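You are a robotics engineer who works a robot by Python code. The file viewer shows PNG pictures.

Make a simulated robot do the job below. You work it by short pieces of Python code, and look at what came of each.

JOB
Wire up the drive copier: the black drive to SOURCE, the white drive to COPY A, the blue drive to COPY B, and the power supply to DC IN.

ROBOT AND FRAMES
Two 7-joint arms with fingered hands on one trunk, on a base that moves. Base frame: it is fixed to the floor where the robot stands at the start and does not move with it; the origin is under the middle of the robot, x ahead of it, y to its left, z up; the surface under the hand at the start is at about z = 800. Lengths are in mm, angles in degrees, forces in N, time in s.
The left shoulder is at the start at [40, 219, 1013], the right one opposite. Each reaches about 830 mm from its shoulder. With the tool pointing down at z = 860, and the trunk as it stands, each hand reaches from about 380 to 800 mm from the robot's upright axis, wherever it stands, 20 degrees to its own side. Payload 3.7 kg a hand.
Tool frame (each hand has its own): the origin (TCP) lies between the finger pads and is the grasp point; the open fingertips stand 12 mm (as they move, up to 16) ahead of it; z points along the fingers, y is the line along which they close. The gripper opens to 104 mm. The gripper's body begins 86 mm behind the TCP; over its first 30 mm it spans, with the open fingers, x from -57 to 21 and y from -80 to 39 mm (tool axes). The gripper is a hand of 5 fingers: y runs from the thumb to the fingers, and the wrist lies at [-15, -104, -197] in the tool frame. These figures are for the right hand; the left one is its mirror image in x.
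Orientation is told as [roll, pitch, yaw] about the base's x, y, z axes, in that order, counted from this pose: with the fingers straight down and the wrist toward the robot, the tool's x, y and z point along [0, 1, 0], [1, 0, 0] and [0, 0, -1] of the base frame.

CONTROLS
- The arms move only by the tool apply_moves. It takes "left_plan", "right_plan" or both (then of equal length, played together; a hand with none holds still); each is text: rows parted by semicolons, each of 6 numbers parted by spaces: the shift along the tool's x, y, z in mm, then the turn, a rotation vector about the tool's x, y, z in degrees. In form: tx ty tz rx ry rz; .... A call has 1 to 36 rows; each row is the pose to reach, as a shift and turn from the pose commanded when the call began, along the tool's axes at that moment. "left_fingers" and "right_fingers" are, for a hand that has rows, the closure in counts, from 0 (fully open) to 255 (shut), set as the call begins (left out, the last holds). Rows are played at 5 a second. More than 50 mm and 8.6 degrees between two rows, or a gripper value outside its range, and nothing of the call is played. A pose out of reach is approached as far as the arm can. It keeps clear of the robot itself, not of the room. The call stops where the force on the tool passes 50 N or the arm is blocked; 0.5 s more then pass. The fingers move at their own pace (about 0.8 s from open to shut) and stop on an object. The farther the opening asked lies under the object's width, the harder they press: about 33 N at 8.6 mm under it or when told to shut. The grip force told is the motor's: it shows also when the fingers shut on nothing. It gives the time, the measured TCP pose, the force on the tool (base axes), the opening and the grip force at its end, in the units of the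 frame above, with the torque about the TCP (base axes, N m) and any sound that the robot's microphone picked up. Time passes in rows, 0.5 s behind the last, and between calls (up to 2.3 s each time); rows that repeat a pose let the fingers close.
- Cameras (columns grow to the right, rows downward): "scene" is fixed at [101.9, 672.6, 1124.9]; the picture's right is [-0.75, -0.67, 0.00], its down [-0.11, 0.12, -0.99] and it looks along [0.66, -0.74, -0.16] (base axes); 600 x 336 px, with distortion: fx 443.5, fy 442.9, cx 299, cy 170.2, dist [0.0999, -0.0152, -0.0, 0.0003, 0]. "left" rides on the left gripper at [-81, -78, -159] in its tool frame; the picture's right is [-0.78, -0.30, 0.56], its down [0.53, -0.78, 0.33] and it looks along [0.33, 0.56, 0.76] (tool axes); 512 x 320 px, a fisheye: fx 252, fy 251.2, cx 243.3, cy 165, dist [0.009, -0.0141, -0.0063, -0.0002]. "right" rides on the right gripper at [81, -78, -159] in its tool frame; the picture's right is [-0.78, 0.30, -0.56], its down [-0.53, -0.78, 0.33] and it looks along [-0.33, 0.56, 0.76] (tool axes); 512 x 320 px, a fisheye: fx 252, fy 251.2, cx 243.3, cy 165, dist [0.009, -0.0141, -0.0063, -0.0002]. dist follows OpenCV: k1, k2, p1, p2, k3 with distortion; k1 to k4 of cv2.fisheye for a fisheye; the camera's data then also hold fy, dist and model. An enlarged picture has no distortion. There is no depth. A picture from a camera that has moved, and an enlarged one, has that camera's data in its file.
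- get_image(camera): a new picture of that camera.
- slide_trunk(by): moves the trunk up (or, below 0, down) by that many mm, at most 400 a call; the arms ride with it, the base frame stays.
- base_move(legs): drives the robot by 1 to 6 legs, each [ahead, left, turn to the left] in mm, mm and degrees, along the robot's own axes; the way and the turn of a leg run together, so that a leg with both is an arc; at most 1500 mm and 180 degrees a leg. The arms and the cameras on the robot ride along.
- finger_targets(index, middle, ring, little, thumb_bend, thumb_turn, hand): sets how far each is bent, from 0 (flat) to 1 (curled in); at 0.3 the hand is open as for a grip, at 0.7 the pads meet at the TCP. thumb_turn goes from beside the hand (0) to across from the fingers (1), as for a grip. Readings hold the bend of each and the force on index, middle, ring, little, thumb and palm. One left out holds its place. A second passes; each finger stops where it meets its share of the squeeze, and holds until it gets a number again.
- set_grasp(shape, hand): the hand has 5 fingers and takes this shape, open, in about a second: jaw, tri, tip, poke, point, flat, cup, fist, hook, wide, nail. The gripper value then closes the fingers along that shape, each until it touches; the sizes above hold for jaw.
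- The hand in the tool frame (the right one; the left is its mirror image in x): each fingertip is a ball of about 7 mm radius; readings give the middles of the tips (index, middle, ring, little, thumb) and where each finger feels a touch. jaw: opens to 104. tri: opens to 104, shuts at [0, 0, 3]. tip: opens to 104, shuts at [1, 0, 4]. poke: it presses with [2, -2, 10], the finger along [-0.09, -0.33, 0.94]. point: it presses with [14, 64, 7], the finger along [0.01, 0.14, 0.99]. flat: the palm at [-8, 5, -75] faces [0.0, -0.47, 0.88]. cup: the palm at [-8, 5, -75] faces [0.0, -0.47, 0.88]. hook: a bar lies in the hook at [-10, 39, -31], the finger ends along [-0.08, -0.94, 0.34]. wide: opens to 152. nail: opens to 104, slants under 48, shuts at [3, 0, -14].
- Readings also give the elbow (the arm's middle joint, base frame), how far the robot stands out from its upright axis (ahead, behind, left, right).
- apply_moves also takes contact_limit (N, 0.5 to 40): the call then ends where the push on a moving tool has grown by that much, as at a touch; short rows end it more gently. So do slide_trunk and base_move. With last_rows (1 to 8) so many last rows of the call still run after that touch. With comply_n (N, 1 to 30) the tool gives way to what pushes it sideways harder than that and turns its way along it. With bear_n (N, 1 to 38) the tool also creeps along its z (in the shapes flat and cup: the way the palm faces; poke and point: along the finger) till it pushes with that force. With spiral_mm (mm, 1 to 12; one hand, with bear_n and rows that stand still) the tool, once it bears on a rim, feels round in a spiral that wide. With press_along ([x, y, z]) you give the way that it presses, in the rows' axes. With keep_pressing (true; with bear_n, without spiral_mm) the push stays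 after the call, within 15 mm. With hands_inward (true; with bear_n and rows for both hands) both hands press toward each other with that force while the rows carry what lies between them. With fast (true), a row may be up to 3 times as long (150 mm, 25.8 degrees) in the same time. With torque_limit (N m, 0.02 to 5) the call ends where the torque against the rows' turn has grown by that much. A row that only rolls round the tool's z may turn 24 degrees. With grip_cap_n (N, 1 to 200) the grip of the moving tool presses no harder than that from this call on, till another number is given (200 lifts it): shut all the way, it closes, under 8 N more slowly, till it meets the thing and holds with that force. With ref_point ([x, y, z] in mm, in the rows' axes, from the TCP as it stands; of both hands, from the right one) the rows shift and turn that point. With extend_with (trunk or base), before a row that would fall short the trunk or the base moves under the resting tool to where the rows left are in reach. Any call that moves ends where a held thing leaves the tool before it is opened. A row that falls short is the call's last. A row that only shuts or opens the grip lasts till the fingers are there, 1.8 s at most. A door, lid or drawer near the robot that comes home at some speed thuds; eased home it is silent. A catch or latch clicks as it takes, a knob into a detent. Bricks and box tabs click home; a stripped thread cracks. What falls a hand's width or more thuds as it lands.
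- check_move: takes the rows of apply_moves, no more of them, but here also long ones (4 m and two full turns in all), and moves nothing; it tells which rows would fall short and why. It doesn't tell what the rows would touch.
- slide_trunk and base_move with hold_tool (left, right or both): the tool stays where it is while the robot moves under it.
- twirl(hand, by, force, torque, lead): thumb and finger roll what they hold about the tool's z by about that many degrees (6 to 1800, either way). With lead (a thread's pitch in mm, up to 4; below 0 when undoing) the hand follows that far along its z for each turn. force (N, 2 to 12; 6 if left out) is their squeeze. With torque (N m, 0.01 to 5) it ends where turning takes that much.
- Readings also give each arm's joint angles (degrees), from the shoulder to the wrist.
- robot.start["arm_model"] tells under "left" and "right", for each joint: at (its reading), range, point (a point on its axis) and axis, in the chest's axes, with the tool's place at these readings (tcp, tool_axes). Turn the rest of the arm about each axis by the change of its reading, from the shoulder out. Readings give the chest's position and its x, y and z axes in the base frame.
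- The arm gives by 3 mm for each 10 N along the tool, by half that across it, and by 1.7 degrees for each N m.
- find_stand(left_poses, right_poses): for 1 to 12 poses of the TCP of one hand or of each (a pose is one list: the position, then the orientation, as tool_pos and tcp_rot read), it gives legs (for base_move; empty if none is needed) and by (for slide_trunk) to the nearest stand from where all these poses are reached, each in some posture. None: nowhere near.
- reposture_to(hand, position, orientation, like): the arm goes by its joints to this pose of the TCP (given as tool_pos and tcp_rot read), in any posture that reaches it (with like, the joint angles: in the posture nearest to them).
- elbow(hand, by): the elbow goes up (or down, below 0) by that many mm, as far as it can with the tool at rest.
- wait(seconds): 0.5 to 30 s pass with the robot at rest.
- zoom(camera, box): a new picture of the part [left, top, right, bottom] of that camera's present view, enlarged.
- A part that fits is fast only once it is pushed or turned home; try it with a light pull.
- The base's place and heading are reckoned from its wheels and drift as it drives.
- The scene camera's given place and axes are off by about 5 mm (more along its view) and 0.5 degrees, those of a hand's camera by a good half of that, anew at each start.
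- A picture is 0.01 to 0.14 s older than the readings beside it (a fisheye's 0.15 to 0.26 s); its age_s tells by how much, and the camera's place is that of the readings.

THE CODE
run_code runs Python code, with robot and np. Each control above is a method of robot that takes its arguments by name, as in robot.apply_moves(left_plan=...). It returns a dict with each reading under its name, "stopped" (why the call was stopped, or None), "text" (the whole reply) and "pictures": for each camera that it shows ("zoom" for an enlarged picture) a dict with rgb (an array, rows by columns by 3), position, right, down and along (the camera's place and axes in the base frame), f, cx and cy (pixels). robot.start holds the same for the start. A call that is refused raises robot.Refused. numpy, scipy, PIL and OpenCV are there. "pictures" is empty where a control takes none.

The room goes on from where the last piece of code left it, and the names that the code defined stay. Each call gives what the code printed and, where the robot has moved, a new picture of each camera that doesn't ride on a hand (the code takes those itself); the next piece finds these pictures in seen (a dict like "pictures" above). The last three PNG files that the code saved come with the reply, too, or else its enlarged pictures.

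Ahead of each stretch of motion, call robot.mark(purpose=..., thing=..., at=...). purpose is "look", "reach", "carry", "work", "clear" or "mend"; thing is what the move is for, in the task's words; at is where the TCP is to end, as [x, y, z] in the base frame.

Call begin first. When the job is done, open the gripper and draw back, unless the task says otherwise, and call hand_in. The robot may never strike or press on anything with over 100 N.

Request:
begin()

```text
The code runs in /workdir/runs/start0.
time: 0.0
left_tool_pos: [508.5, 144.5, 1164.1]
left_tcp_rot: [0.1, 0.1, 0.2]
left_contact_force: [0.7, 0.1, 0.4]
left_torque: [-0.01, 0.0, 0.03]
left_finger_gap: 103.7
left_finger_force: 0.0
left_shape: jaw
left_bend: [0.3, 0.3, 0.3, 0.3, 0.3, 0.97]
left_finger forces: [0.0, 0.0, 0.0, 0.0, 0.1, 0.0]
left_fingertips: [[-5.8, 57.9, 2.9], [11.5, 59.4, 4.1], [27.8, 60.0, 0.5], [43.1, 57.1, -18.7], [0.3, -59.7, 2.1]]
left_joint angles: [113.7, 23.3, -54.2, 75.2, 68.6, -115.2, 43.3]
left_elbow: [308.8, 328.8, 1141.5]
right_tool_pos: [504.2, -324.9, 1083.9]
right_tcp_rot: [0.1, 0.0, 0.0]
right_contact_force: [0.3, 0.0, -0.9]
right_torque: [0.02, -0.05, 0.02]
right_finger_gap: 103.8
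right_finger_force: 0.0
right_shape: jaw
right_bend: [0.3, 0.3, 0.3, 0.3, 0.3, 0.97]
right_finger forces: [0.0, 0.1, 0.0, 0.0, 0.0, 0.1]
right_fingertips: [[5.5, 58.1, 3.0], [-11.4, 59.4, 4.0], [-28.0, 58.9, -0.6], [-43.1, 57.1, -18.9], [-0.3, -58.9, 1.9]]
right_joint angles: [-18.0, 134.5, 34.6, 89.0, -62.9, 64.1, -154.6]
right_elbow: [127.9, -434.2, 1227.9]
trunk travel left (down, up): [-250.0, 221.0]
robot x, y, heading: [-4.0, -1.3, -0.0]
stands out: [585.0, 419.0, 408.0, 516.0]
chest position: [0.4, -0.4, 1013.6]
chest axes: [[1.0, 0.0, -0.0014], [0.0, 1.0, 0.0008], [0.0014, -0.0008, 1.0]]
at 0 s; pictures: scene
```

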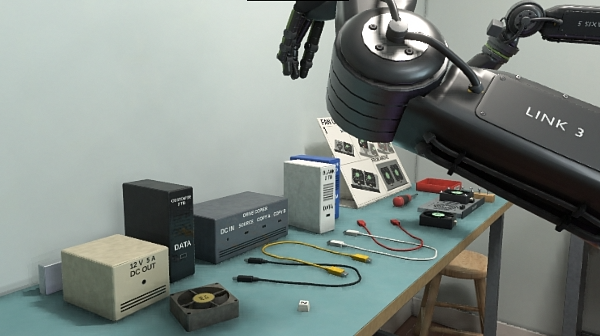

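```python
from PIL import Image
import cv2, os
print(os.getcwd())
def save(p, name, scale=1):
    im = Image.fromarray(np.asarray(p['rgb']).astype(np.uint8))
    if scale!=1: im = im.resize((int(im.width*scale), int(im.height*scale)), Image.LANCZOS)
    im.save(name)
def cam(p): return {k:v for k,v in p.items() if k!='rgb'}
L=robot.get_image(camera='left'); R=robot.get_image(camera='right')
print(L['text']); 
pl=L['pictures']['left']; pr=R['pictures']['right']
print(cam(pl)); print(cam(pr))
save(pl,'l0.png',2); save(pr,'r0.png',2)
z=robot.zoom(camera='scene',box=[30,140,330,336])
print(z['text']); print(cam(z['pictures']['zoom']), z['pictures']['zoom']['rgb'].shape)
save(z['pictures']['zoom'],'z0.png')
print(robot.start['arm_model'])
```

```text
/workdir/runs/start0
taken
{'position': array([ 431.7,   61.5, 1323.9]), 'right': array([-0.2958, -0.776 , -0.557 ]), 'down': array([-0.7777,  0.5342, -0.3314]), 'along': array([ 0.5547,  0.3353, -0.7615]), 'f': 252.0, 'cx': 243.3, 'cy': 165.0, 'fy': 251.2, 'dist': array([ 0.009 , -0.0141, -0.0063, -0.0002]), 'model': 'fisheye', 'age_s': 0.231}
{'position': array([ 426. , -243.3, 1241.4]), 'right': array([ 0.2973, -0.777 ,  0.555 ]), 'down': array([-0.7772, -0.5345, -0.332 ]), 'along': array([ 0.5545, -0.3327, -0.7628]), 'f': 252.0, 'cx': 243.3, 'cy': 165.0, 'fy': 251.2, 'dist': array([ 0.009 , -0.0141, -0.0063, -0.0002]), 'model': 'fisheye', 'age_s': 0.223}
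1.71 times; it has an f, cx and cy of its own
{'position': array([ 101.9,  672.6, 1124.9]), 'right': array([-0.7465, -0.6654,  0.    ]), 'down': array([-0.1069,  0.1199, -0.987 ]), 'along': array([ 0.6567, -0.7368, -0.1607]), 'f': 759.0, 'cx': 496.3, 'cy': 51.5, 'age_s': 0.045} (332, 600, 3)
{'left': {'at': [113.67, 23.27, -54.15, 75.24, 68.55, -115.22, 43.31], 'range': [[-66.0, 170.0], [-23.0, 147.0], [-147.0, 147.0], [2.0, 144.0], [-164.0, 164.0], [-115.0, 115.0], [-172.0, 172.0]], 'point': [[38.6, 151.4, 0.5], [38.6, 220.0, 0.5], [118.6, 257.6, 35.6], [306.5, 330.5, 131.0], [347.7, 284.0, 203.9], [401.3, 160.8, 350.8], [434.5, 160.7, 307.0]], 'axis': [[0.0, -1.0, 0.0008], [-0.4028, 0.0007, 0.9153], [-0.8408, -0.3954, -0.3697], [0.5383, -0.5385, -0.6483], [-0.2695, 0.6188, -0.7379], [-0.5464, -0.7292, -0.412], [-0.6026, 0.0007, 0.7981]], 'slides': [False, False, False, False, False, False, False], 'tcp': [506.0, 145.5, 153.7], 'tool_axes': [[-0.0014, 1.0, -0.0019], [1.0, 0.0014, 0.001], [0.001, -0.0019, -1.0]]}, 'right': {'at': [-18.04, 134.52, 34.55, 89.0, -62.94, 64.08, -154.64], 'range': [[-66.0, 170.0], [-23.0, 147.0], [-147.0, 147.0], [2.0, 144.0], [-164.0, 164.0], [-115.0, 115.0], [-172.0, 172.0]], 'point': [[38.6, -149.8, 0.8], [38.6, -218.3, 0.8], [59.2, -286.1, 64.3], [125.4, -436.3, 215.2], [214.8, -414.6, 241.8], [396.3, -337.9, 270.0], [429.5, -337.9, 226.2]], 'axis': [[0.0, -1.0, 0.0008], [-0.9513, 0.0003, 0.3084], [0.2162, -0.7124, 0.6676], [-0.3584, 0.5781, 0.733], [0.9118, 0.3853, 0.1419], [-0.3415, 0.9035, -0.2589], [0.6036, -0.0003, -0.7973]], 'slides': [False, False, False, False, False, False, False], 'tcp': [501.2, -323.0, 73.0], 'tool_axes': [[0.0, 1.0, -0.0004], [1.0, 0.0, 0.0022], [0.0022, -0.0004, -1.0]]}}
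at 0 s; pictures: l0.png, r0.png, z0.png
```

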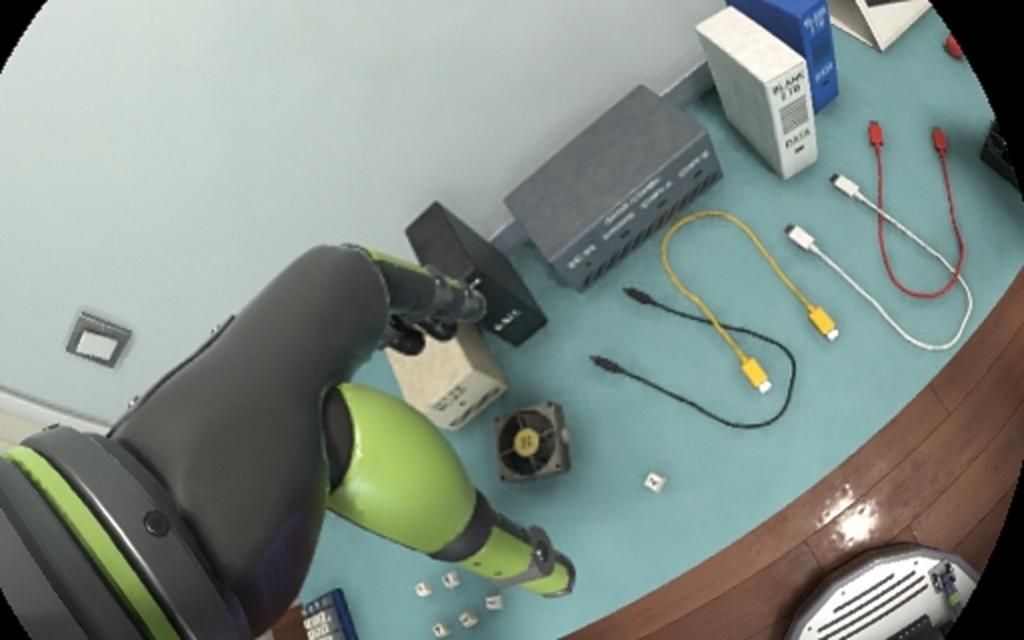

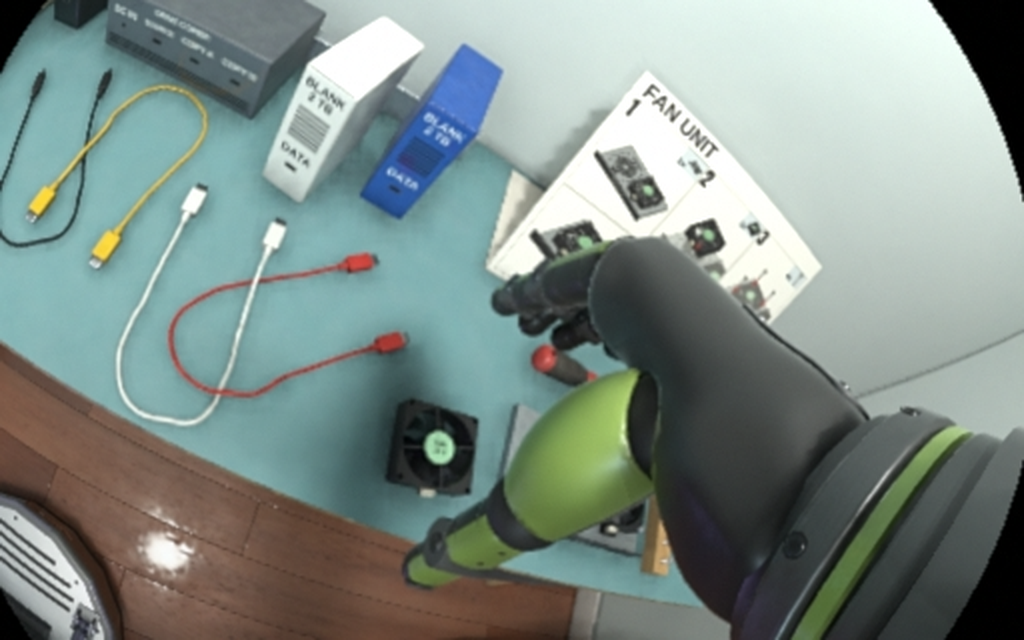

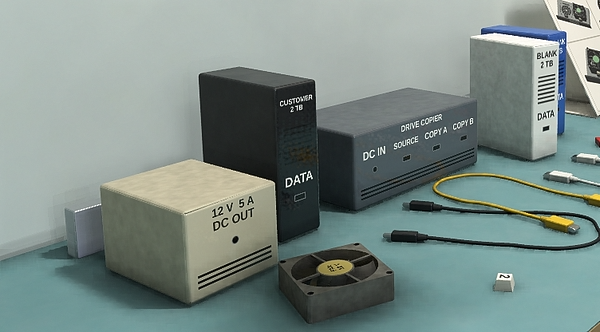

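```python
def zm(c, box, name, scale=1):
    z=robot.zoom(camera=c,box=box); p=z['pictures']['zoom']; save(p,name,scale); print(name, z['text'], p['rgb'].shape, cam(p)); return p
Z={}
Z['a']=zm('scene',[200,195,300,255],'za.png',1.6)
Z['b']=zm('scene',[115,215,215,300],'zb.png',1.6)
Z['c']=zm('scene',[295,155,395,245],'zc.png',1.6)
```

```text
za.png 5.54 times; it has an f, cx and cy of its own (332, 600, 3) {'position': array([ 101.9,  672.6, 1124.9]), 'right': array([-0.7465, -0.6654,  0.    ]), 'down': array([-0.1069,  0.1199, -0.987 ]), 'along': array([ 0.6567, -0.7368, -0.1607]), 'f': 2458.0, 'cx': 570.3, 'cy': -137.0, 'age_s': 0.045}
zb.png 3.94 times; it has an f, cx and cy of its own (332, 600, 3) {'position': array([ 101.9,  672.6, 1124.9]), 'right': array([-0.7465, -0.6654,  0.    ]), 'down': array([-0.1069,  0.1199, -0.987 ]), 'along': array([ 0.6567, -0.7368, -0.1607]), 'f': 1745.3, 'cx': 819.4, 'cy': -173.9, 'age_s': 0.045}
zc.png 3.69 times; it has an f, cx and cy of its own (332, 600, 3) {'position': array([ 101.9,  672.6, 1124.9]), 'right': array([-0.7465, -0.6654,  0.    ]), 'down': array([-0.1069,  0.1199, -0.987 ]), 'along': array([ 0.6567, -0.7368, -0.1607]), 'f': 1637.2, 'cx': 131.0, 'cy': 56.2, 'age_s': 0.045}
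at 0 s; pictures: za.png, zb.png, zc.png
```

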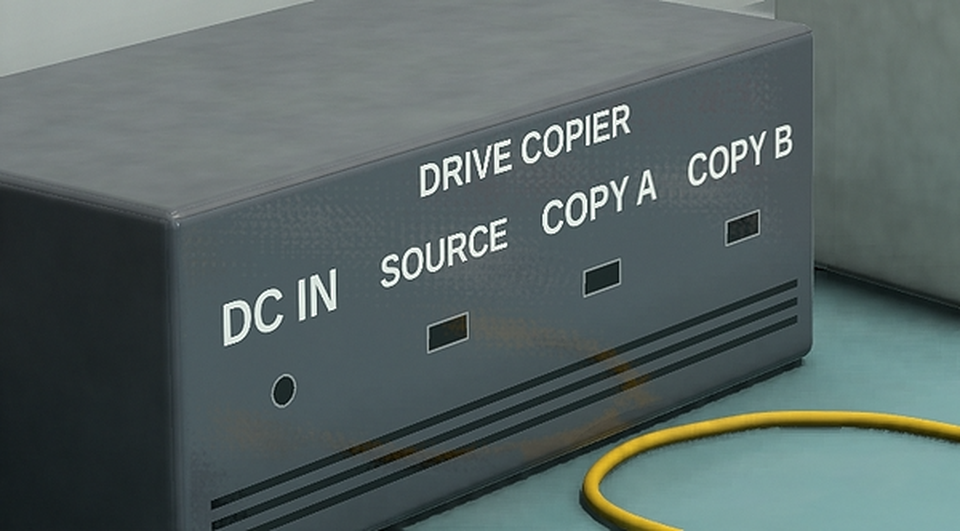

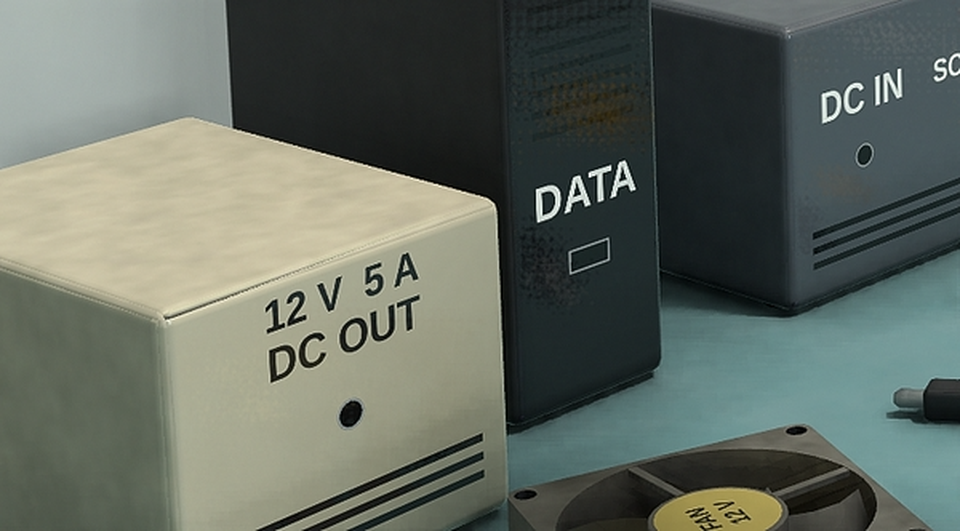

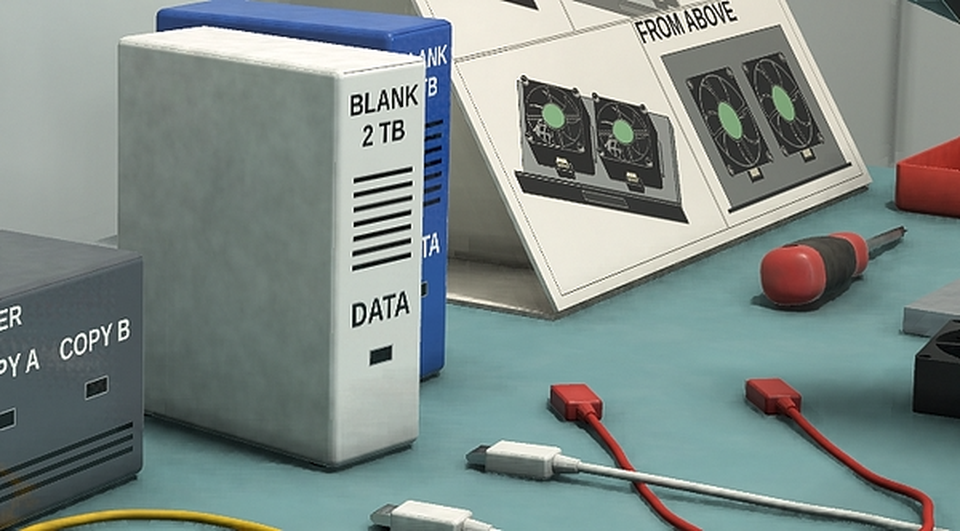

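```python
Z['d']=zm('scene',[225,240,325,296],'zd.png',1.6)
Z['e']=zm('scene',[300,230,400,290],'ze.png',1.6)
Z['f']=zm('scene',[345,205,445,265],'zf.png',1.6)
```

```text
zd.png 5.99 times; it has an f, cx and cy of its own (332, 600, 3) {'position': array([ 101.9,  672.6, 1124.9]), 'right': array([-0.7465, -0.6654,  0.    ]), 'down': array([-0.1069,  0.1199, -0.987 ]), 'along': array([ 0.6567, -0.7368, -0.1607]), 'f': 2658.7, 'cx': 442.9, 'cy': -417.1, 'age_s': 0.045}
ze.png 5.56 times; it has an f, cx and cy of its own (332, 600, 3) {'position': array([ 101.9,  672.6, 1124.9]), 'right': array([-0.7465, -0.6654,  0.    ]), 'down': array([-0.1069,  0.1199, -0.987 ]), 'along': array([ 0.6567, -0.7368, -0.1607]), 'f': 2468.0, 'cx': 18.1, 'cy': -331.1, 'age_s': 0.045}
zf.png 5.53 times; it has an f, cx and cy of its own (332, 600, 3) {'position': array([ 101.9,  672.6, 1124.9]), 'right': array([-0.7465, -0.6654,  0.    ]), 'down': array([-0.1069,  0.1199, -0.987 ]), 'along': array([ 0.6567, -0.7368, -0.1607]), 'f': 2454.7, 'cx': -226.4, 'cy': -190.9, 'age_s': 0.045}
at 0 s; pictures: zd.png, ze.png, zf.png
```

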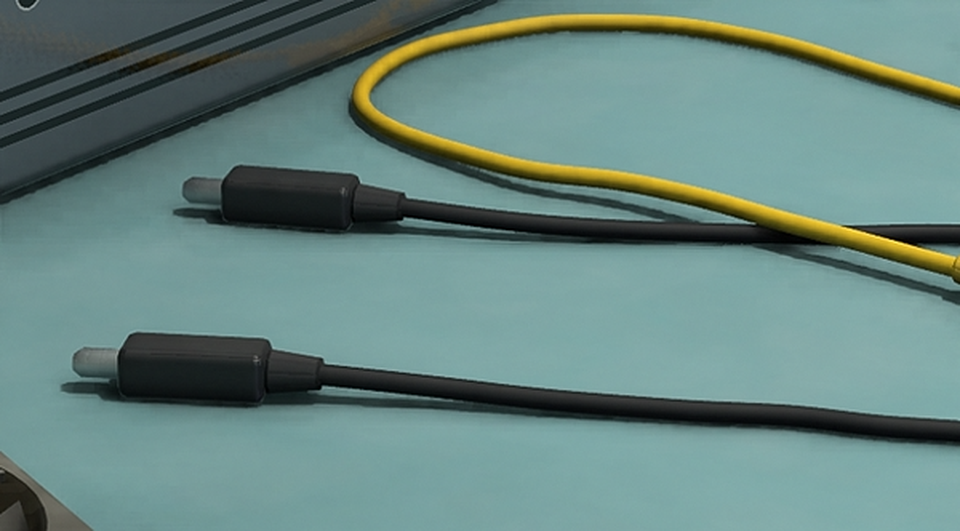

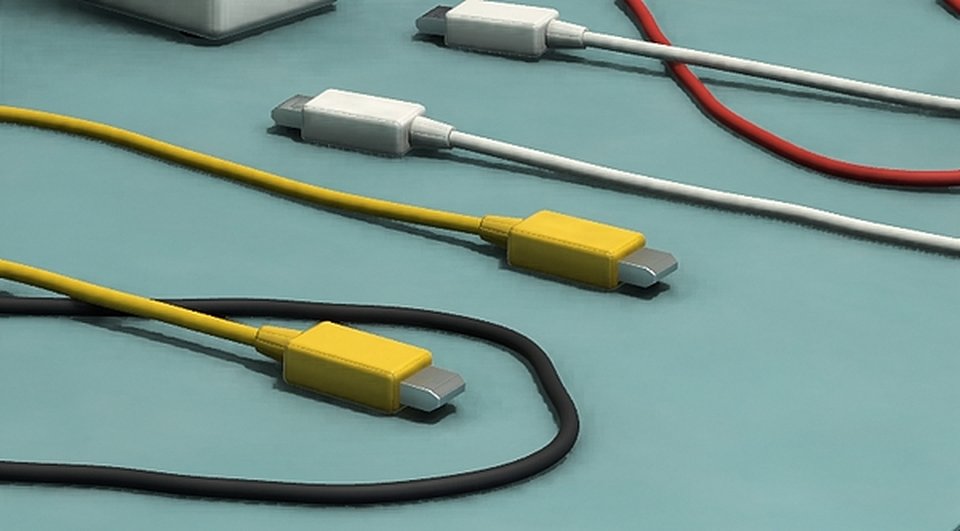

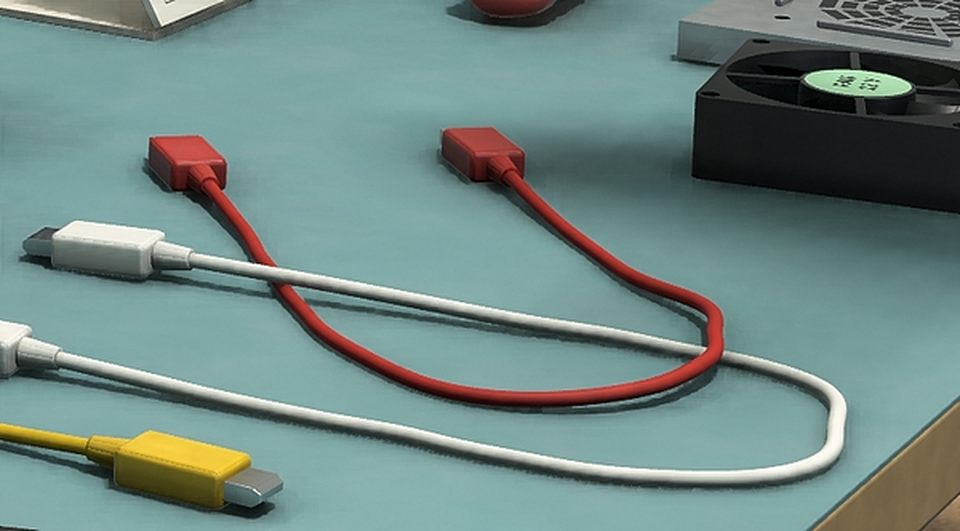

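```python
Z['g']=zm('left',[280,90,440,220],'zg.png',2)
Z['h']=zm('left',[370,40,512,190],'zh.png',2)
Z['i']=zm('right',[0,20,220,220],'zi.png',2)
```

```text
zg.png 2.28 times; it has an f, cx and cy of its own (512, 512, 3) {'position': array([ 431.7,   61.5, 1323.9]), 'right': array([-0.2958, -0.776 , -0.557 ]), 'down': array([-0.7777,  0.5342, -0.3314]), 'along': array([ 0.5547,  0.3353, -0.7615]), 'f': 574.4, 'cx': -84.4, 'cy': 288.1, 'age_s': 0.231}
zh.png 0.87 times; it has an f, cx and cy of its own (512, 512, 3) {'position': array([ 431.7,   61.5, 1323.9]), 'right': array([-0.2958, -0.776 , -0.557 ]), 'down': array([-0.7777,  0.5342, -0.3314]), 'along': array([ 0.5547,  0.3353, -0.7615]), 'f': 220.3, 'cx': 39.4, 'cy': 472.2, 'age_s': 0.231}
zi.png 0.82 times; it has an f, cx and cy of its own (512, 512, 3) {'position': array([ 426. , -243.3, 1241.4]), 'right': array([ 0.2973, -0.777 ,  0.555 ]), 'down': array([-0.7772, -0.5345, -0.332 ]), 'along': array([ 0.5545, -0.3327, -0.7628]), 'f': 205.6, 'cx': 440.7, 'cy': 440.7, 'age_s': 0.223}
at 0 s; pictures: zg.png, zh.png, zi.png
```

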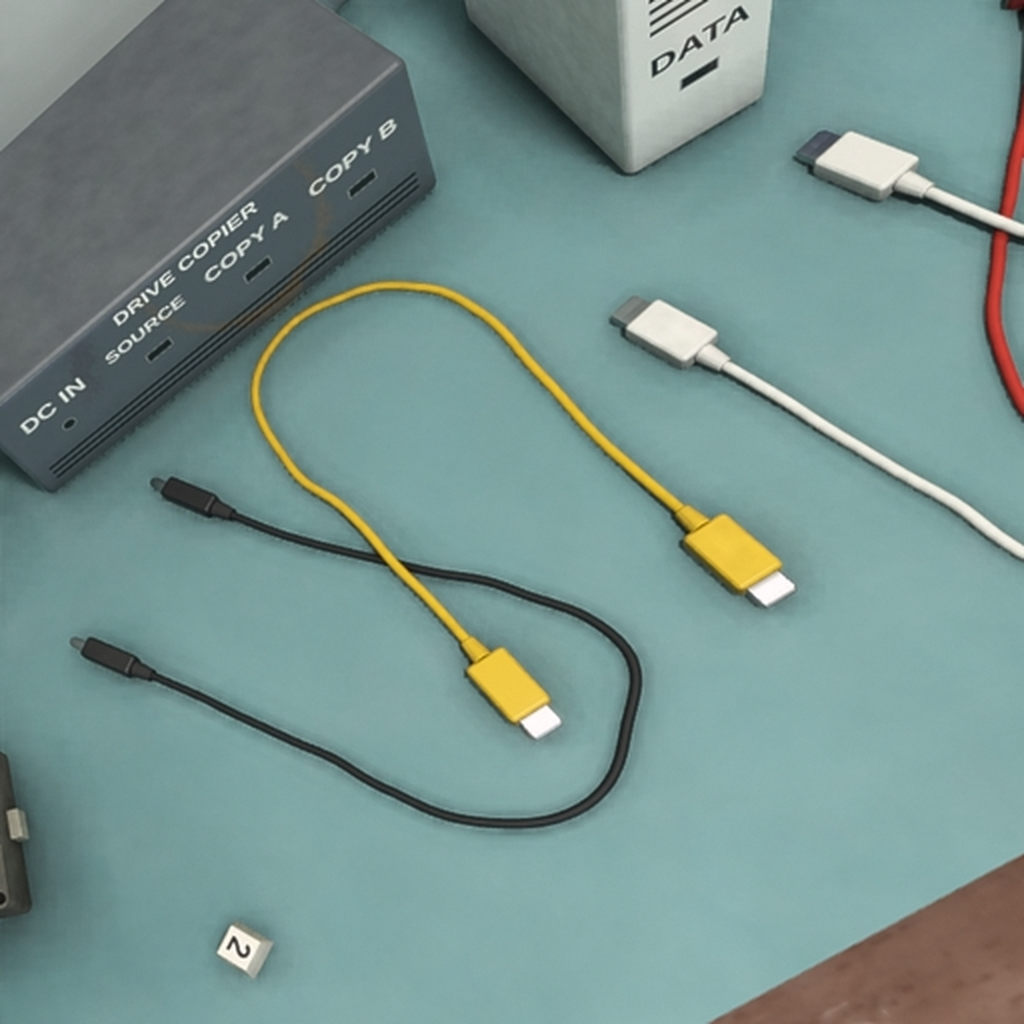

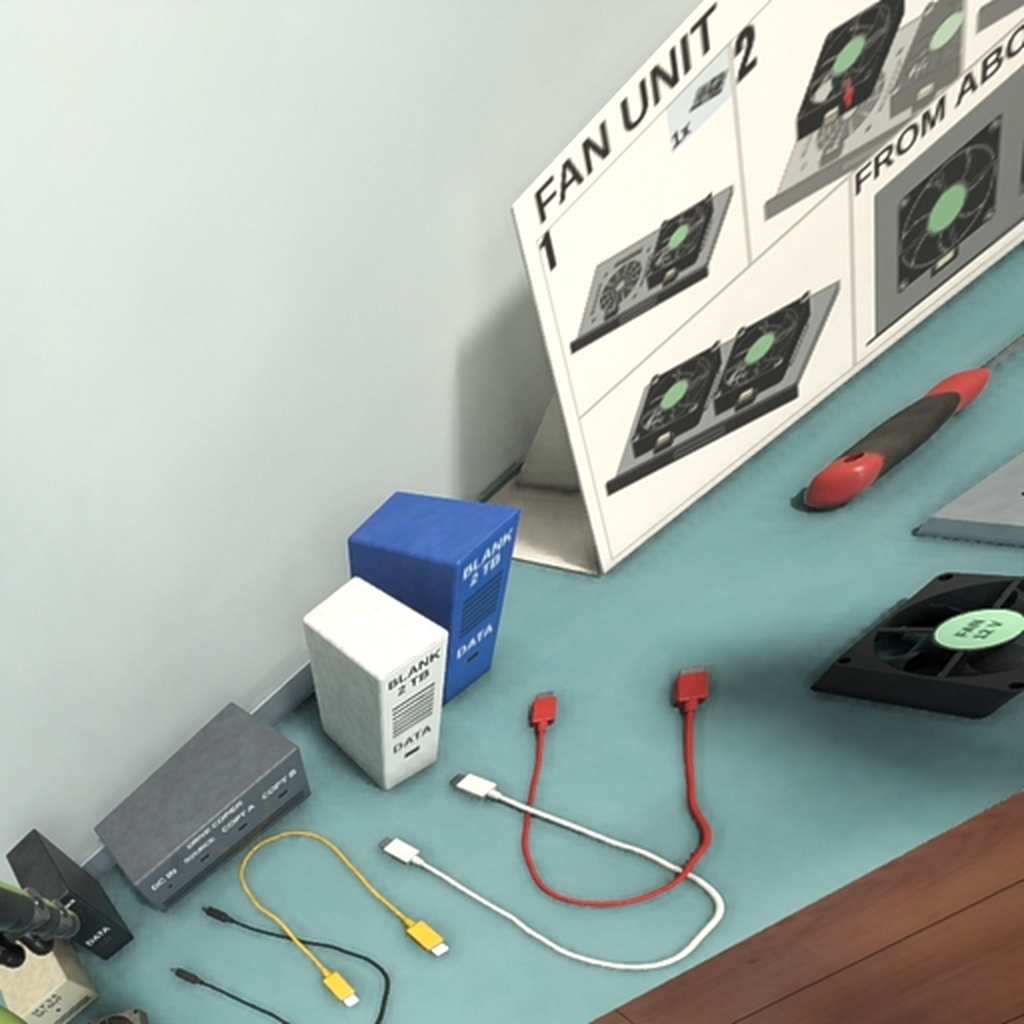

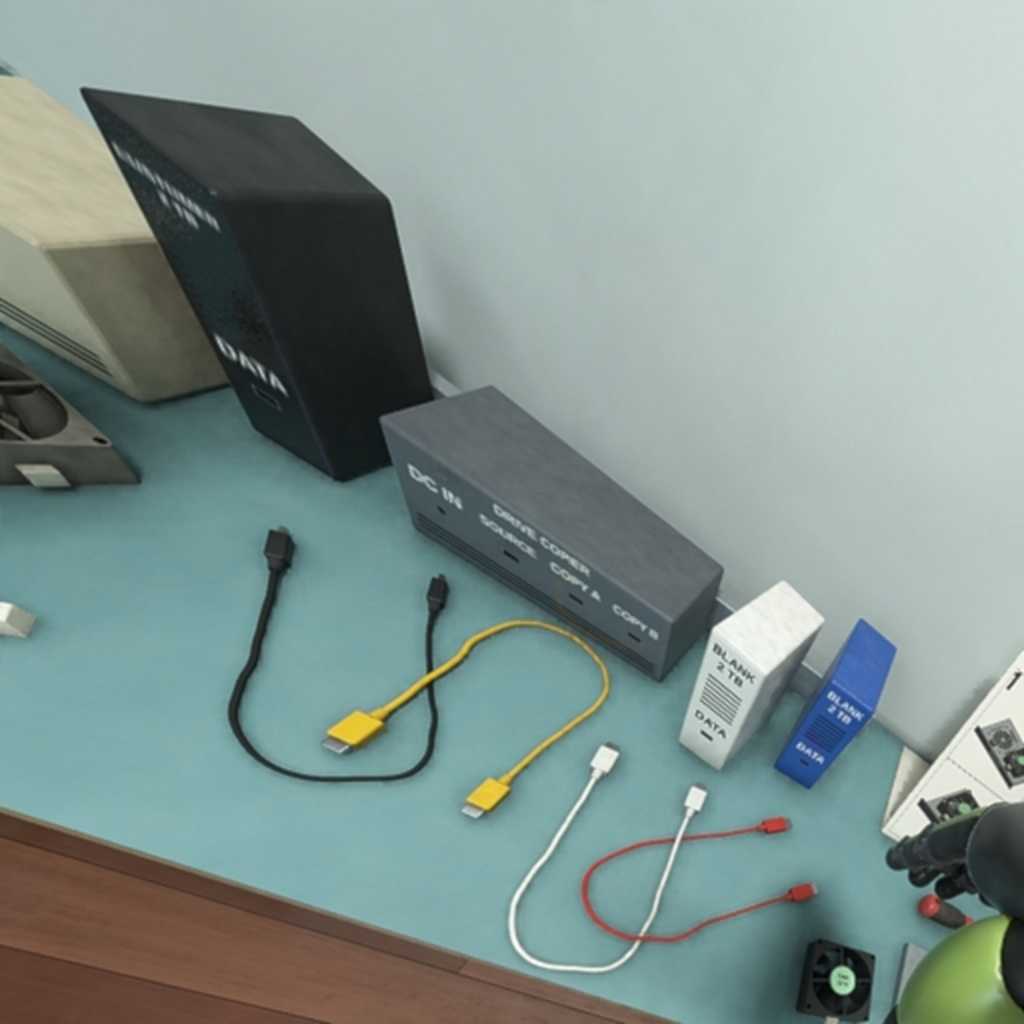

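```python
from scipy.spatial.transform import Rotation as Rot
from scipy.optimize import least_squares
np.set_printoptions(precision=2, suppress=True, linewidth=160)
def axes(p):
    M=np.array([p['right'],p['down'],p['along']],float)
    U,S,Vt=np.linalg.svd(M); return U@Vt
def ray(p,u,v,s=1):
    u=(u+0.5)/s-0.5; v=(v+0.5)/s-0.5
    fx=p['f']; fy=p.get('fy',fx)
    K=np.array([[fx,0,p['cx']],[0,fy,p['cy']],[0,0,1.]])
    if p.get('model')=='fisheye':
        x=(u-p['cx'])/fx; y=(v-p['cy'])/fy; td=np.hypot(x,y); k=p['dist']; t=td
        for _ in range(20): t=td/(1+k[0]*t**2+k[1]*t**4+k[2]*t**6+k[3]*t**8)
        d=np.array([np.sin(t)*x/td,np.sin(t)*y/td,np.cos(t)])
    elif 'dist' in p:
        q=cv2.undistortPoints(np.array([[[u,v]]],float),K,np.array(p['dist'],float))[0,0]; d=np.array([q[0],q[1],1])
    else: d=np.array([(u-p['cx'])/fx,(v-p['cy'])/fy,1])
    d=axes(p).T@d
    return np.array(p['position'],float), d/np.linalg.norm(d)
def proj(p,X):
    X=np.asarray(X,float); c=(X-np.array(p['position']))@axes(p).T
    fx=p['f']; fy=p.get('fy',fx)
    if p.get('model')=='fisheye':
        r=np.hypot(c[...,0],c[...,1])+1e-12; t=np.arctan2(r,c[...,2]); k=p['dist']
        td=t*(1+k[0]*t**2+k[1]*t**4+k[2]*t**6+k[3]*t**8); x=td*c[...,0]/r; y=td*c[...,1]/r
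    else:
        x=c[...,0]/c[...,2]; y=c[...,1]/c[...,2]
        if 'dist' in p:
            k1,k2,p1,p2,k3=p['dist']; r2=x*x+y*y; g=1+k1*r2+k2*r2**2+k3*r2**3
            x,y=x*g+2*p1*x*y+p2*(r2+2*x*x), y*g+p1*(r2+2*y*y)+2*p2*x*y
    return np.stack([fx*x+p['cx'],fy*y+p['cy']],-1)
def tri(rays):
    A=np.zeros((3,3)); b=np.zeros(3)
    for o,d in rays:
        P=np.eye(3)-np.outer(d,d); A+=P; b+=P@o
    X=np.linalg.solve(A,b)
    return X,[float(np.linalg.norm(np.cross(X-o,d))) for o,d in rays]
def onz(r,z): o,d=r; return o+d*(z-o[2])/d[2]
pts={
'dcin':[ray(Z['a'],284,391,1.6),ray(Z['g'],69,424,2),ray(Z['i'],442,510,2)],
'src':[ray(Z['a'],448,332,1.6),ray(Z['g'],160,349,2),ray(Z['i'],512,555,2)],
'cpa':[ray(Z['a'],602,277,1.6),ray(Z['g'],258,268,2),ray(Z['i'],576,599,2)],
'cpb':[ray(Z['a'],742,228,1.6),ray(Z['g'],362,183,2),ray(Z['i'],634,638,2)],
'wd':[ray(Z['c'],381,355,1.6),ray(Z['g'],699,73,2),ray(Z['i'],707,736,2)],
'bd':[ray(Z['h'],473,657,2),ray(Z['i'],804,762,2)],
'kd':[ray(Z['b'],589,256,1.6),ray(Z['i'],267,397,2)],
'y1':[ray(Z['e'],358,345,1.6),ray(Z['g'],509,683,2),ray(Z['i'],357,725,2)],
'y2':[ray(Z['e'],577,232,1.6),ray(Z['g'],733,551,2),ray(Z['i'],489,793,2)],
'w1':[ray(Z['e'],364,104,1.6),ray(Z['g'],671,328,2),ray(Z['i'],604,758,2)],
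'w2':[ray(Z['f'],109,233,1.6),ray(Z['g'],868,160,2),ray(Z['i'],696,799,2)],
'r1':[ray(Z['f'],188,149,1.6),ray(Z['h'],544,708,2),ray(Z['i'],774,824,2)],
'r2':[ray(Z['f'],483,140,1.6),ray(Z['h'],692,684,2),ray(Z['i'],802,891,2)],
'k1':[ray(Z['d'],197,340,1.6),ray(Z['g'],108,654,2),ray(Z['i'],279,544,2)],
'k2':[ray(Z['d'],293,174,1.6),ray(Z['g'],190,495,2),ray(Z['i'],437,589,2)],
}
P0={}
for k,v in pts.items():
    X,e=tri(v); P0[k]=X; print(k,X,np.round(e,1))
```

```text
dcin [778.64 124.32 844.  ] [2.5 3.6 1.3]
src [784.82  69.09 844.32] [2.6 4.1 1.9]
cpa [790.62  12.31 844.  ] [3.  3.8 1.6]
cpb [796.73 -44.48 843.48] [3.2 3.7 1.7]
wd [ 744.95 -159.82  843.38] [3.2 3.7 1.5]
bd [ 792.66 -258.35  851.93] [0.4 0.4]
kd [765.35 238.95 844.95] [0.4 0.4]
y1 [576.36  31.61 809.16] [2.9 4.6 2.3]
y2 [581.38 -58.69 808.05] [3.2 4.2 1.6]
w1 [671.5  -97.75 808.82] [3.3 4.2 1.8]
w2 [ 690.79 -186.69  808.18] [3.7 4.2 1.4]
r1 [ 722.82 -272.3   808.32] [3.6 4.8 2.8]
r2 [ 664.58 -341.05  807.93] [3.4 4.7 2.5]
k1 [676.61 168.2  808.9 ] [2.9 3.9 1.3]
k2 [727.42  96.1  808.88] [3.4 4.3 1.4]
at 0 s; pictures: none, as the robot has not moved
```

```python
def getp(c):
    return robot.get_image(camera=c)['pictures'][c]
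def zoom_pts(c, Xs, base=None, pad=2):
    p=base or getp(c); uv=proj(p,np.array(Xs)); H,W=p['rgb'].shape[:2]
    l,t=np.floor(uv.min(0)-pad); r,b=np.ceil(uv.max(0)+pad)
    l=max(0,l); t=max(0,t); r=min(W,r); b=min(H,b)
    return robot.zoom(camera=c,box=[int(l),int(t),int(r),int(b)])['pictures']['zoom']
def warp(p,O,A,B,ha,hb,res):
    a=np.arange(-ha,ha+1e-6,res); b=np.arange(-hb,hb+1e-6,res)
    G=np.asarray(O,float)+a[None,:,None]*np.asarray(A,float)+b[:,None,None]*np.asarray(B,float)
    uv=proj(p,G).astype(np.float32)
    im=cv2.remap(np.asarray(p['rgb']).astype(np.uint8),uv[...,0],uv[...,1],cv2.INTER_CUBIC)
    H,W=p['rgb'].shape[:2]
    ok=(uv[...,0]>=0)&(uv[...,0]<=W-1)&(uv[...,1]>=0)&(uv[...,1]<=H-1)
    return im,ok
def topmosaic(c,x0,x1,y0,y1,z,res=0.6,tile=150,fix=None):
    base=getp(c)
    O=np.array([(x0+x1)/2,(y0+y1)/2,z]); ha=(y1-y0)/2; hb=(x1-x0)/2
    A=[0,-1,0]; B=[-1,0,0]
    f=fix or (lambda p:p)
    out,_=warp(f(base),O,A,B,ha,hb,res)
    for xa in np.arange(x0,x1,tile):
        for ya in np.arange(y0,y1,tile):
            try: p=zoom_pts(c,[[xa,ya,z],[xa+tile,ya,z],[xa,ya+tile,z],[xa+tile,ya+tile,z]],base)
            except Exception as e: continue
            im,ok=warp(f(p),O,A,B,ha,hb,res)
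            X=x1-np.arange(im.shape[0])*res; Y=y1-np.arange(im.shape[1])*res
            m=ok&((X>=xa)&(X<=xa+tile))[:,None]&((Y>=ya)&(Y<=ya+tile))[None,:]
            out[m]=im[m]
    return out
def grid(im,x1,y1,res,step=50):
    im=im.copy(); H,W=im.shape[:2]; ov=im.copy()
    for x in np.arange(np.floor(x1/step)*step,x1-H*res,-step):
        r=int(round((x1-x)/res)); cv2.line(ov,(0,r),(W,r),(255,255,255),1); cv2.putText(im,str(int(x)),(2,r-2),0,0.4,(255,0,255),1); cv2.putText(ov,str(int(x)),(2,r-2),0,0.4,(255,0,255),1)
    for y in np.arange(np.floor(y1/step)*step,y1-W*res,-step):
        c=int(round((y1-y)/res)); cv2.line(ov,(c,0),(c,H),(255,255,255),1); cv2.putText(im,str(int(y)),(c+2,H-4),0,0.4,(255,0,255),1); cv2.putText(ov,str(int(y)),(c+2,H-4),0,0.4,(255,0,255),1)
    return cv2.addWeighted(im,0.7,ov,0.3,0)
im=topmosaic('left',420,900,-450,450,802,0.6)
Image.fromarray(grid(im,900,450,0.6)).save('topL.png')
im=topmosaic('right',420,900,-450,450,802,0.6)
Image.fromarray(grid(im,900,450,0.6)).save('topR.png')
```

```text
at 0 s; pictures: topL.png, topR.png
```

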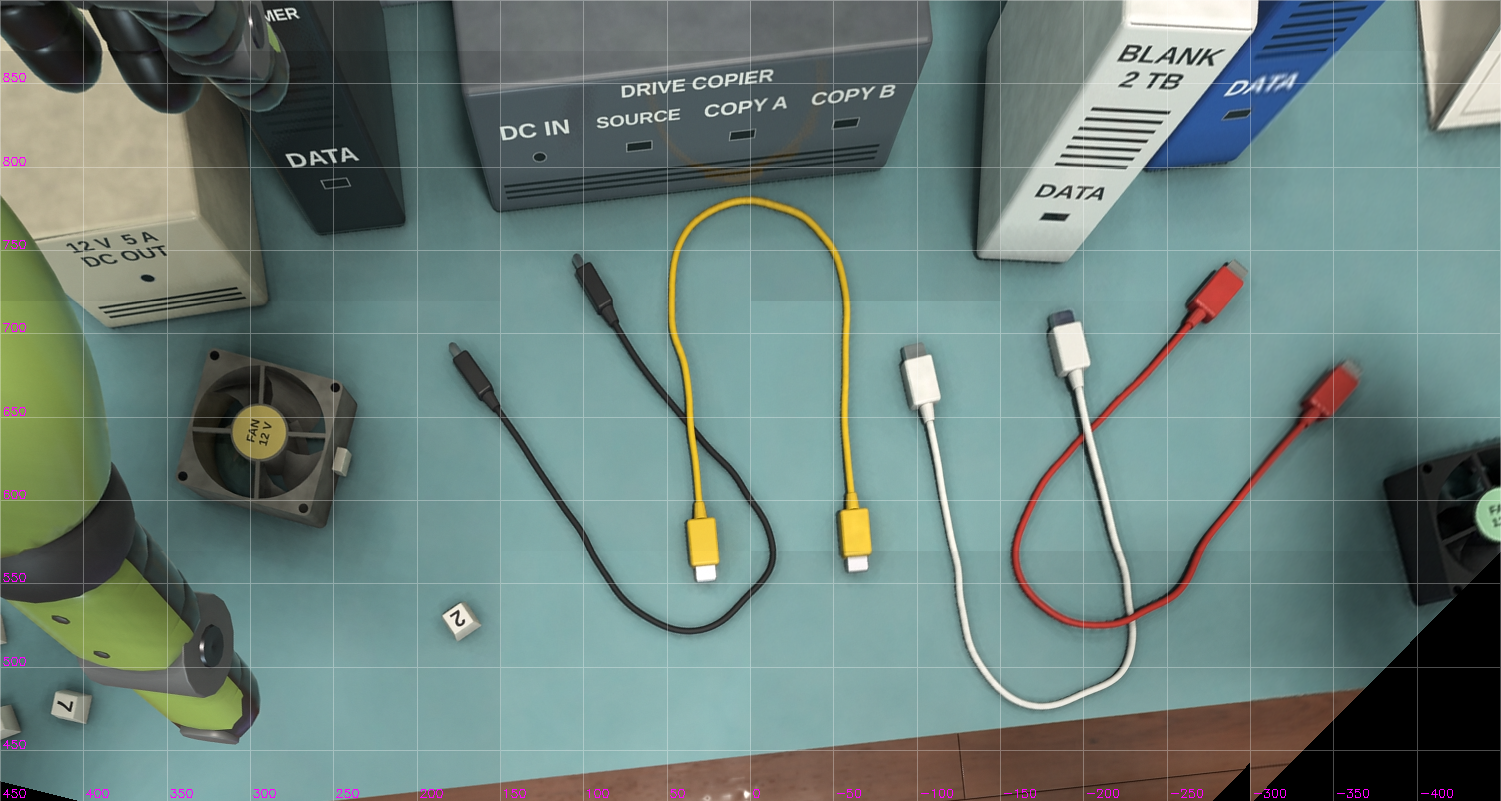

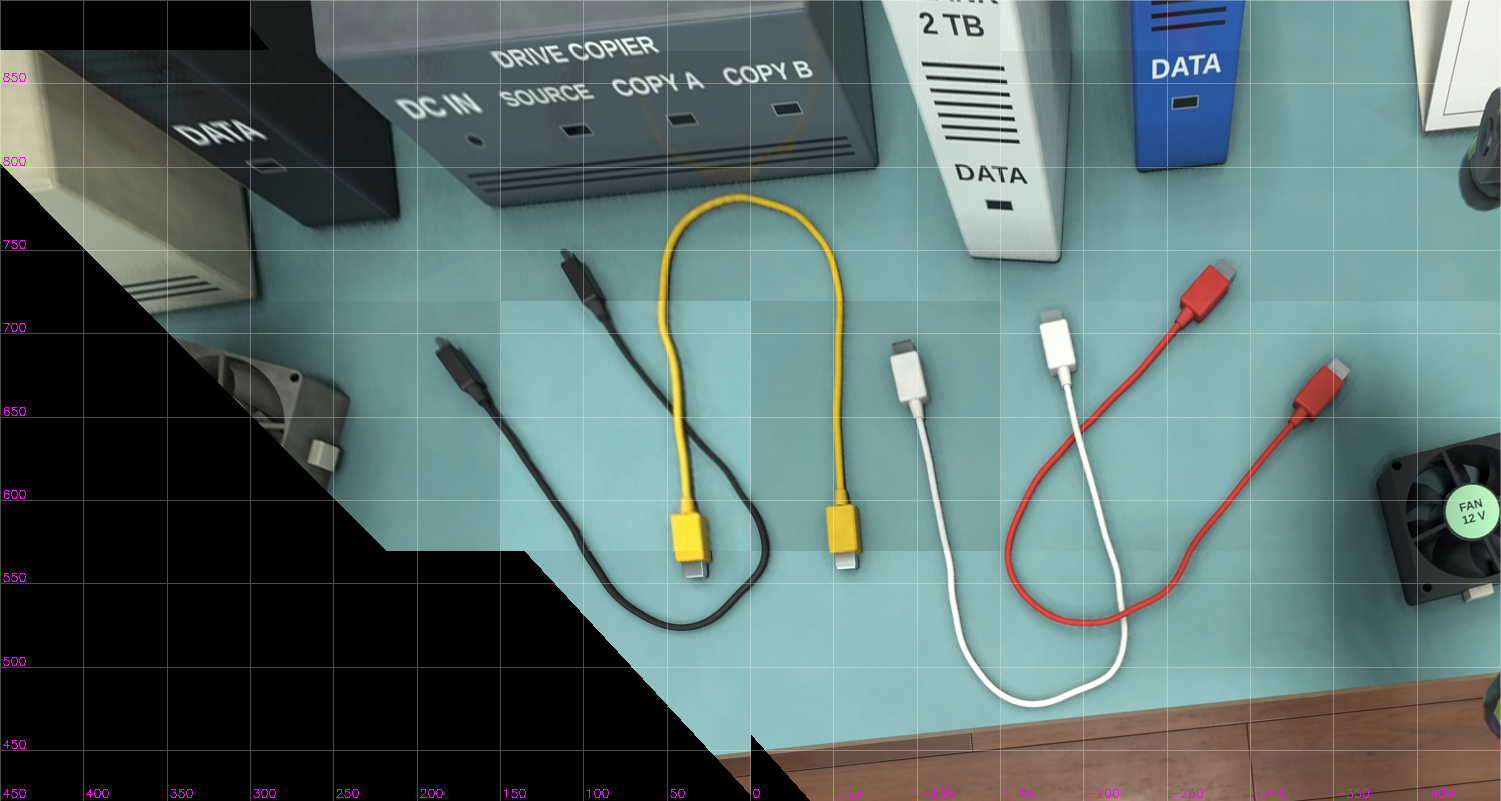

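```python
AM=robot.start['arm_model']
R0=np.array([[0,1,0],[1,0,0],[0,0,-1.]]).T  # columns = tool axes in base
def rpy2R(rpy): return Rot.from_euler('xyz',rpy,degrees=True).as_matrix()@R0
def R2rpy(R): return Rot.from_matrix(R@R0.T).as_euler('xyz',degrees=True)
def rodr(a,t):
    K=np.array([[0,-a[2],a[1]],[a[2],0,-a[0]],[-a[1],a[0],0]]); return np.eye(3)+np.sin(t)*K+(1-np.cos(t))*K@K
class Arm:
    def __init__(s,h):
        m=AM[h]; s.h=h; s.at=np.array(m['at']); s.rng=np.array(m['range']); s.pt=np.array(m['point']); s.ax=np.array(m['axis']); s.ax/=np.linalg.norm(s.ax,axis=1)[:,None]
        s.tcp=np.array(m['tcp']); U,_,Vt=np.linalg.svd(np.array(m['tool_axes']).T); s.R=U@Vt
    def fk(s,q):
        R=np.eye(3); t=np.zeros(3); ps=[]; ax=[]
        for i in range(7):
            ps.append(R@s.pt[i]+t); ax.append(R@s.ax[i])
            Ri=rodr(s.ax[i],np.radians(q[i]-s.at[i])); t=t+R@(s.pt[i]-Ri@s.pt[i]); R=R@Ri
        return R@s.tcp+t,R@s.R,np.array(ps),np.array(ax)
    def ik(s,p,R,q0,it=100,center=0.0):
        q=np.array(q0,float); mid=s.rng.mean(1); hw=(s.rng[:,1]-s.rng[:,0])/2
        for k in range(it):
            x,Rq,ps,ax=s.fk(q)
            e=np.r_[(p-x)/200,Rot.from_matrix(R@Rq.T).as_rotvec()]
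            if np.linalg.norm(e)<1e-3 and (center==0 or k>15): break
            J=np.vstack([np.cross(ax,x-ps).T/200,ax.T])
            Ji=J.T@np.linalg.inv(J@J.T+1e-3*np.eye(6))
            dq=Ji@e
            if center and k<it-10:
                g=-((q-mid)/hw)**5; dq=dq+(np.eye(7)-Ji@J)@g*center*(k<15)
            n=np.abs(dq).max()
            if n>0.3: dq*=0.3/n
            q=np.clip(q+np.degrees(dq),s.rng[:,0],s.rng[:,1])
        x,Rq,ps,ax=s.fk(q)
        return q,np.linalg.norm(p-x),np.degrees(np.linalg.norm(Rot.from_matrix(R@Rq.T).as_rotvec()))
ARM={h:Arm(h) for h in('left','right')}
for h in ARM:
    x,Rq,ps,ax=ARM[h].fk(np.zeros(7)); print(h,x); print(ps); print(ax); print(Rq)
print({k:v for k,v in robot.start.items() if k not in('pictures','arm_model','text')})
```

```text
left [   4.62  204.37 -829.95]
[[  38.6   151.4     0.5 ]
 [  38.65  220.      0.42]
 [  38.72  219.92  -94.69]
 [  59.05  219.71 -316.74]
 [  39.18  219.69 -410.44]
 [  39.52  219.52 -609.51]
 [  39.72  219.5  -664.47]]
[[ 0. -1.  0.]
 [ 1. -0.  0.]
 [-0.  0.  1.]
 [-0. -1.  0.]
 [-0.  0.  1.]
 [ 0. -1.  0.]
 [-0.  0.  1.]]
[[-0.   0.8 -0.6]
 [ 1.  -0.  -0. ]
 [-0.  -0.6 -0.8]]
right [   4.57 -204.08 -829.55]
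[[  38.6  -149.8     0.8 ]
 [  38.62 -218.3     0.8 ]
 [  38.78 -218.36  -94.35]
 [  59.13 -218.61 -316.38]
 [  39.26 -218.69 -410.06]
 [  39.59 -218.86 -609.11]
 [  39.63 -218.91 -664.07]]
[[ 0. -1.  0.]
 [-1.  0. -0.]
 [ 0. -0. -1.]
 [-0. -1.  0.]
 [ 0. -0. -1.]
 [-0. -1.  0.]
 [ 0. -0. -1.]]
[[ 0.   0.8 -0.6]
 [ 1.  -0.  -0. ]
 [-0.  -0.6 -0.8]]
{'stopped': None, 'time': 0.0, 'left_tool_pos': [508.5, 144.5, 1164.1], 'left_tcp_rot': [0.1, 0.1, 0.2], 'left_contact_force': [0.7, 0.1, 0.4], 'left_torque': [-0.01, 0.0, 0.03], 'left_finger_gap': 103.7, 'left_finger_force': 0.0, 'left_shape': 'jaw', 'left_bend': [0.3, 0.3, 0.3, 0.3, 0.3, 0.97], 'left_finger forces': [0.0, 0.0, 0.0, 0.0, 0.1, 0.0], 'left_fingertips': [[-5.8, 57.9, 2.9], [11.5, 59.4, 4.1], [27.8, 60.0, 0.5], [43.1, 57.1, -18.7], [0.3, -59.7, 2.1]], 'left_joint angles': [113.7, 23.3, -54.2, 75.2, 68.6, -115.2, 43.3], 'left_elbow': [308.8, 328.8, 1141.5], 'right_tool_pos': [504.2, -324.9, 1083.9], 'right_tcp_rot': [0.1, 0.0, 0.0], 'right_contact_force': [0.3, 0.0, -0.9], 'right_torque': [0.02, -0.05, 0.02], 'right_finger_gap': 103.8, 'right_finger_force': 0.0, 'right_shape': 'jaw', 'right_bend': [0.3, 0.3, 0.3, 0.3, 0.3, 0.97], 'right_finger forces': [0.0, 0.1, 0.0, 0.0, 0.0, 0.1], 'right_fingertips': [[5.5, 58.1, 3.0], [-11.4, 59.4, 4.0], [-28.0, 58.9, -0.6], [-43.1, 57.1, -18.9], [-0.3, -58.9, 1.9]], 'right_joint angles': [-18.0, 134.5, 34.6, 89.0, -62.9, 64.1, -154.6], 'right_elbow': [127.9, -434.2, 1227.9], 'trunk travel left (down, up)': [-250.0, 221.0], 'robot x, y, heading': [-4.0, -1.3, -0.0], 'stands out': [585.0, 419.0, 408.0, 516.0], 'chest position': [0.4, -0.4, 1013.6], 'chest axes': [[1.0, 0.0, -0.0014], [0.0, 1.0, 0.0008], [0.0014, -0.0008, 1.0]]}
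at 0 s; pictures: none, as the robot has not moved
```

```python
Zv=np.array([0,0,1.])
def dirv(psi): return np.array([np.cos(np.radians(psi)),np.sin(np.radians(psi)),0])
def graspR(h,psi,th,pron=False):
    d=dirv(psi); t=np.radians(th)
    z=d*np.sin(t)-Zv*np.cos(t); x=d*np.cos(t)+Zv*np.sin(t)
    if (h=='left')!=pron: x=-x
    return np.array([x,np.cross(z,x),z]).T
rng=np.random.default_rng(0)
def sols(h,p,R,chest,n=14):
    A=ARM[h]; out=[]
    for i in range(n):
        q0=rng.uniform(A.rng[:,0],A.rng[:,1])*0.8
        q,e,er=A.ik(np.array(p)-chest,R,q0,it=60,center=0.5)
        if e<1 and er<0.5:
            m=np.min(np.minimum(q-A.rng[:,0],A.rng[:,1]-q)); out.append((m,q))
    out.sort(key=lambda a:-a[0]); return out
T={'KD':(745,234,844,6),'SRC':(767,67,844,6),'WD':(726,-159,844,-2.5),'CPA':(773,10,844,6),'BD':(783,-262,844,5),'CPB':(779,-46,844,6),'PSU':(695,335,844,10),'DCIN':(761,122,844,6),
'y1':(576,32,808,184),'y2':(581,-59,808,184),'w1':(671,-98,808,10),'w2':(691,-187,808,10),'r1':(723,-272,808,-42),'r2':(665,-341,808,-42),'k1':(677,168,808,33),'k2':(727,96,808,29)}
for k,v in T.items():
    s=k
    for h in('left','right'):
        R=graspR(h,v[3],30)
        w=np.array(v[:3])+R@np.array([15 if h=='left' else -15,-104,-197])
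        sh=np.array([38.6,219 if h=='left' else -219,1013.6])
        s+=f"  | {h} wrist {np.round(w)} dist {np.linalg.norm(w-sh):.0f} / {np.linalg.norm(w-sh-[150,0,0]):.0f}"
    print(s)
zm('left',[370,240,512,320],'zj.png',1.5)
zm('scene',[330,190,600,336],'zk.png',1.6)
zm('right',[0,200,200,320],'zl.png',1.5)
```

```text
KD  | left wrist [ 645.  119. 1007.] dist 615 / 467  | right wrist [ 623.  326. 1007.] dist 799 / 697
SRC  | left wrist [ 667.  -48. 1007.] dist 683 / 548  | right wrist [ 645.  159. 1007.] dist 715 / 593
WD  | left wrist [ 610. -258. 1007.] dist 744 / 637  | right wrist [ 619.  -50. 1007.] dist 605 / 462
CPA  | left wrist [ 673. -105. 1007.] dist 712 / 583  | right wrist [ 651.  102. 1007.] dist 692 / 563
BD  | left wrist [ 681. -375. 1007.] dist 875 / 772  | right wrist [ 663. -168. 1007.] dist 626 / 477
CPB  | left wrist [ 679. -161. 1007.] dist 745 / 620  | right wrist [ 657.   46. 1007.] dist 673 / 538
PSU  | left wrist [ 603.  213. 1007.] dist 565 / 415  | right wrist [ 567.  418. 1007.] dist 828 / 741
DCIN  | left wrist [ 661.    7. 1007.] dist 658 / 518  | right wrist [ 639.  214. 1007.] dist 740 / 625
y1  | left wrist [680. 144. 971.] dist 647 / 499  | right wrist [694. -64. 971.] dist 675 / 531
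y2  | left wrist [685.  53. 971.] dist 669 / 525  | right wrist [ 699. -155.  971.] dist 665 / 517
w1  | left wrist [ 579. -220.  971.] dist 698 / 589  | right wrist [543. -15. 971.] dist 546 / 411
w2  | left wrist [ 599. -309.  971.] dist 771 / 670  | right wrist [ 563. -104.  971.] dist 539 / 394
r1  | left wrist [ 571. -275.  971.] dist 727 / 626  | right wrist [ 710. -120.  971.] dist 680 / 532
r2  | left wrist [ 513. -344.  971.] dist 737 / 651  | right wrist [ 652. -189.  971.] dist 615 / 466
k1  | left wrist [640.  20. 971.] dist 635 / 495  | right wrist [527. 194. 971.] dist 641 / 536
k2  | left wrist [680. -49. 971.] dist 696 / 561  | right wrist [579. 133. 971.] dist 646 / 527
zj.png 1.12 times; it has an f, cx and cy of its own (512, 512, 3) {'position': array([ 431.7,   61.5, 1323.9]), 'right': array([-0.3 , -0.78, -0.56]), 'down': array([-0.78,  0.53, -0.33]), 'along': array([ 0.55,  0.34, -0.76]), 'f': 283.4, 'cx': -95.8, 'cy': -95.8, 'age_s': 0.231}
zk.png 2.29 times; it has an f, cx and cy of its own (332, 600, 3) {'position': array([ 101.9,  672.6, 1124.9]), 'right': array([-0.75, -0.67,  0.  ]), 'down': array([-0.11,  0.12, -0.99]), 'along': array([ 0.66, -0.74, -0.16]), 'f': 1017.2, 'cx': -66.9, 'cy': -43.8, 'age_s': 0.045}
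zl.png 1.01 times; it has an f, cx and cy of its own (512, 512, 3) {'position': array([ 426. , -243.3, 1241.4]), 'right': array([ 0.3 , -0.78,  0.56]), 'down': array([-0.78, -0.53, -0.33]), 'along': array([ 0.55, -0.33, -0.76]), 'f': 255.6, 'cx': 548.0, 'cy': -36.3, 'age_s': 0.223}
at 0 s; pictures: zj.png, zk.png, zl.png
```

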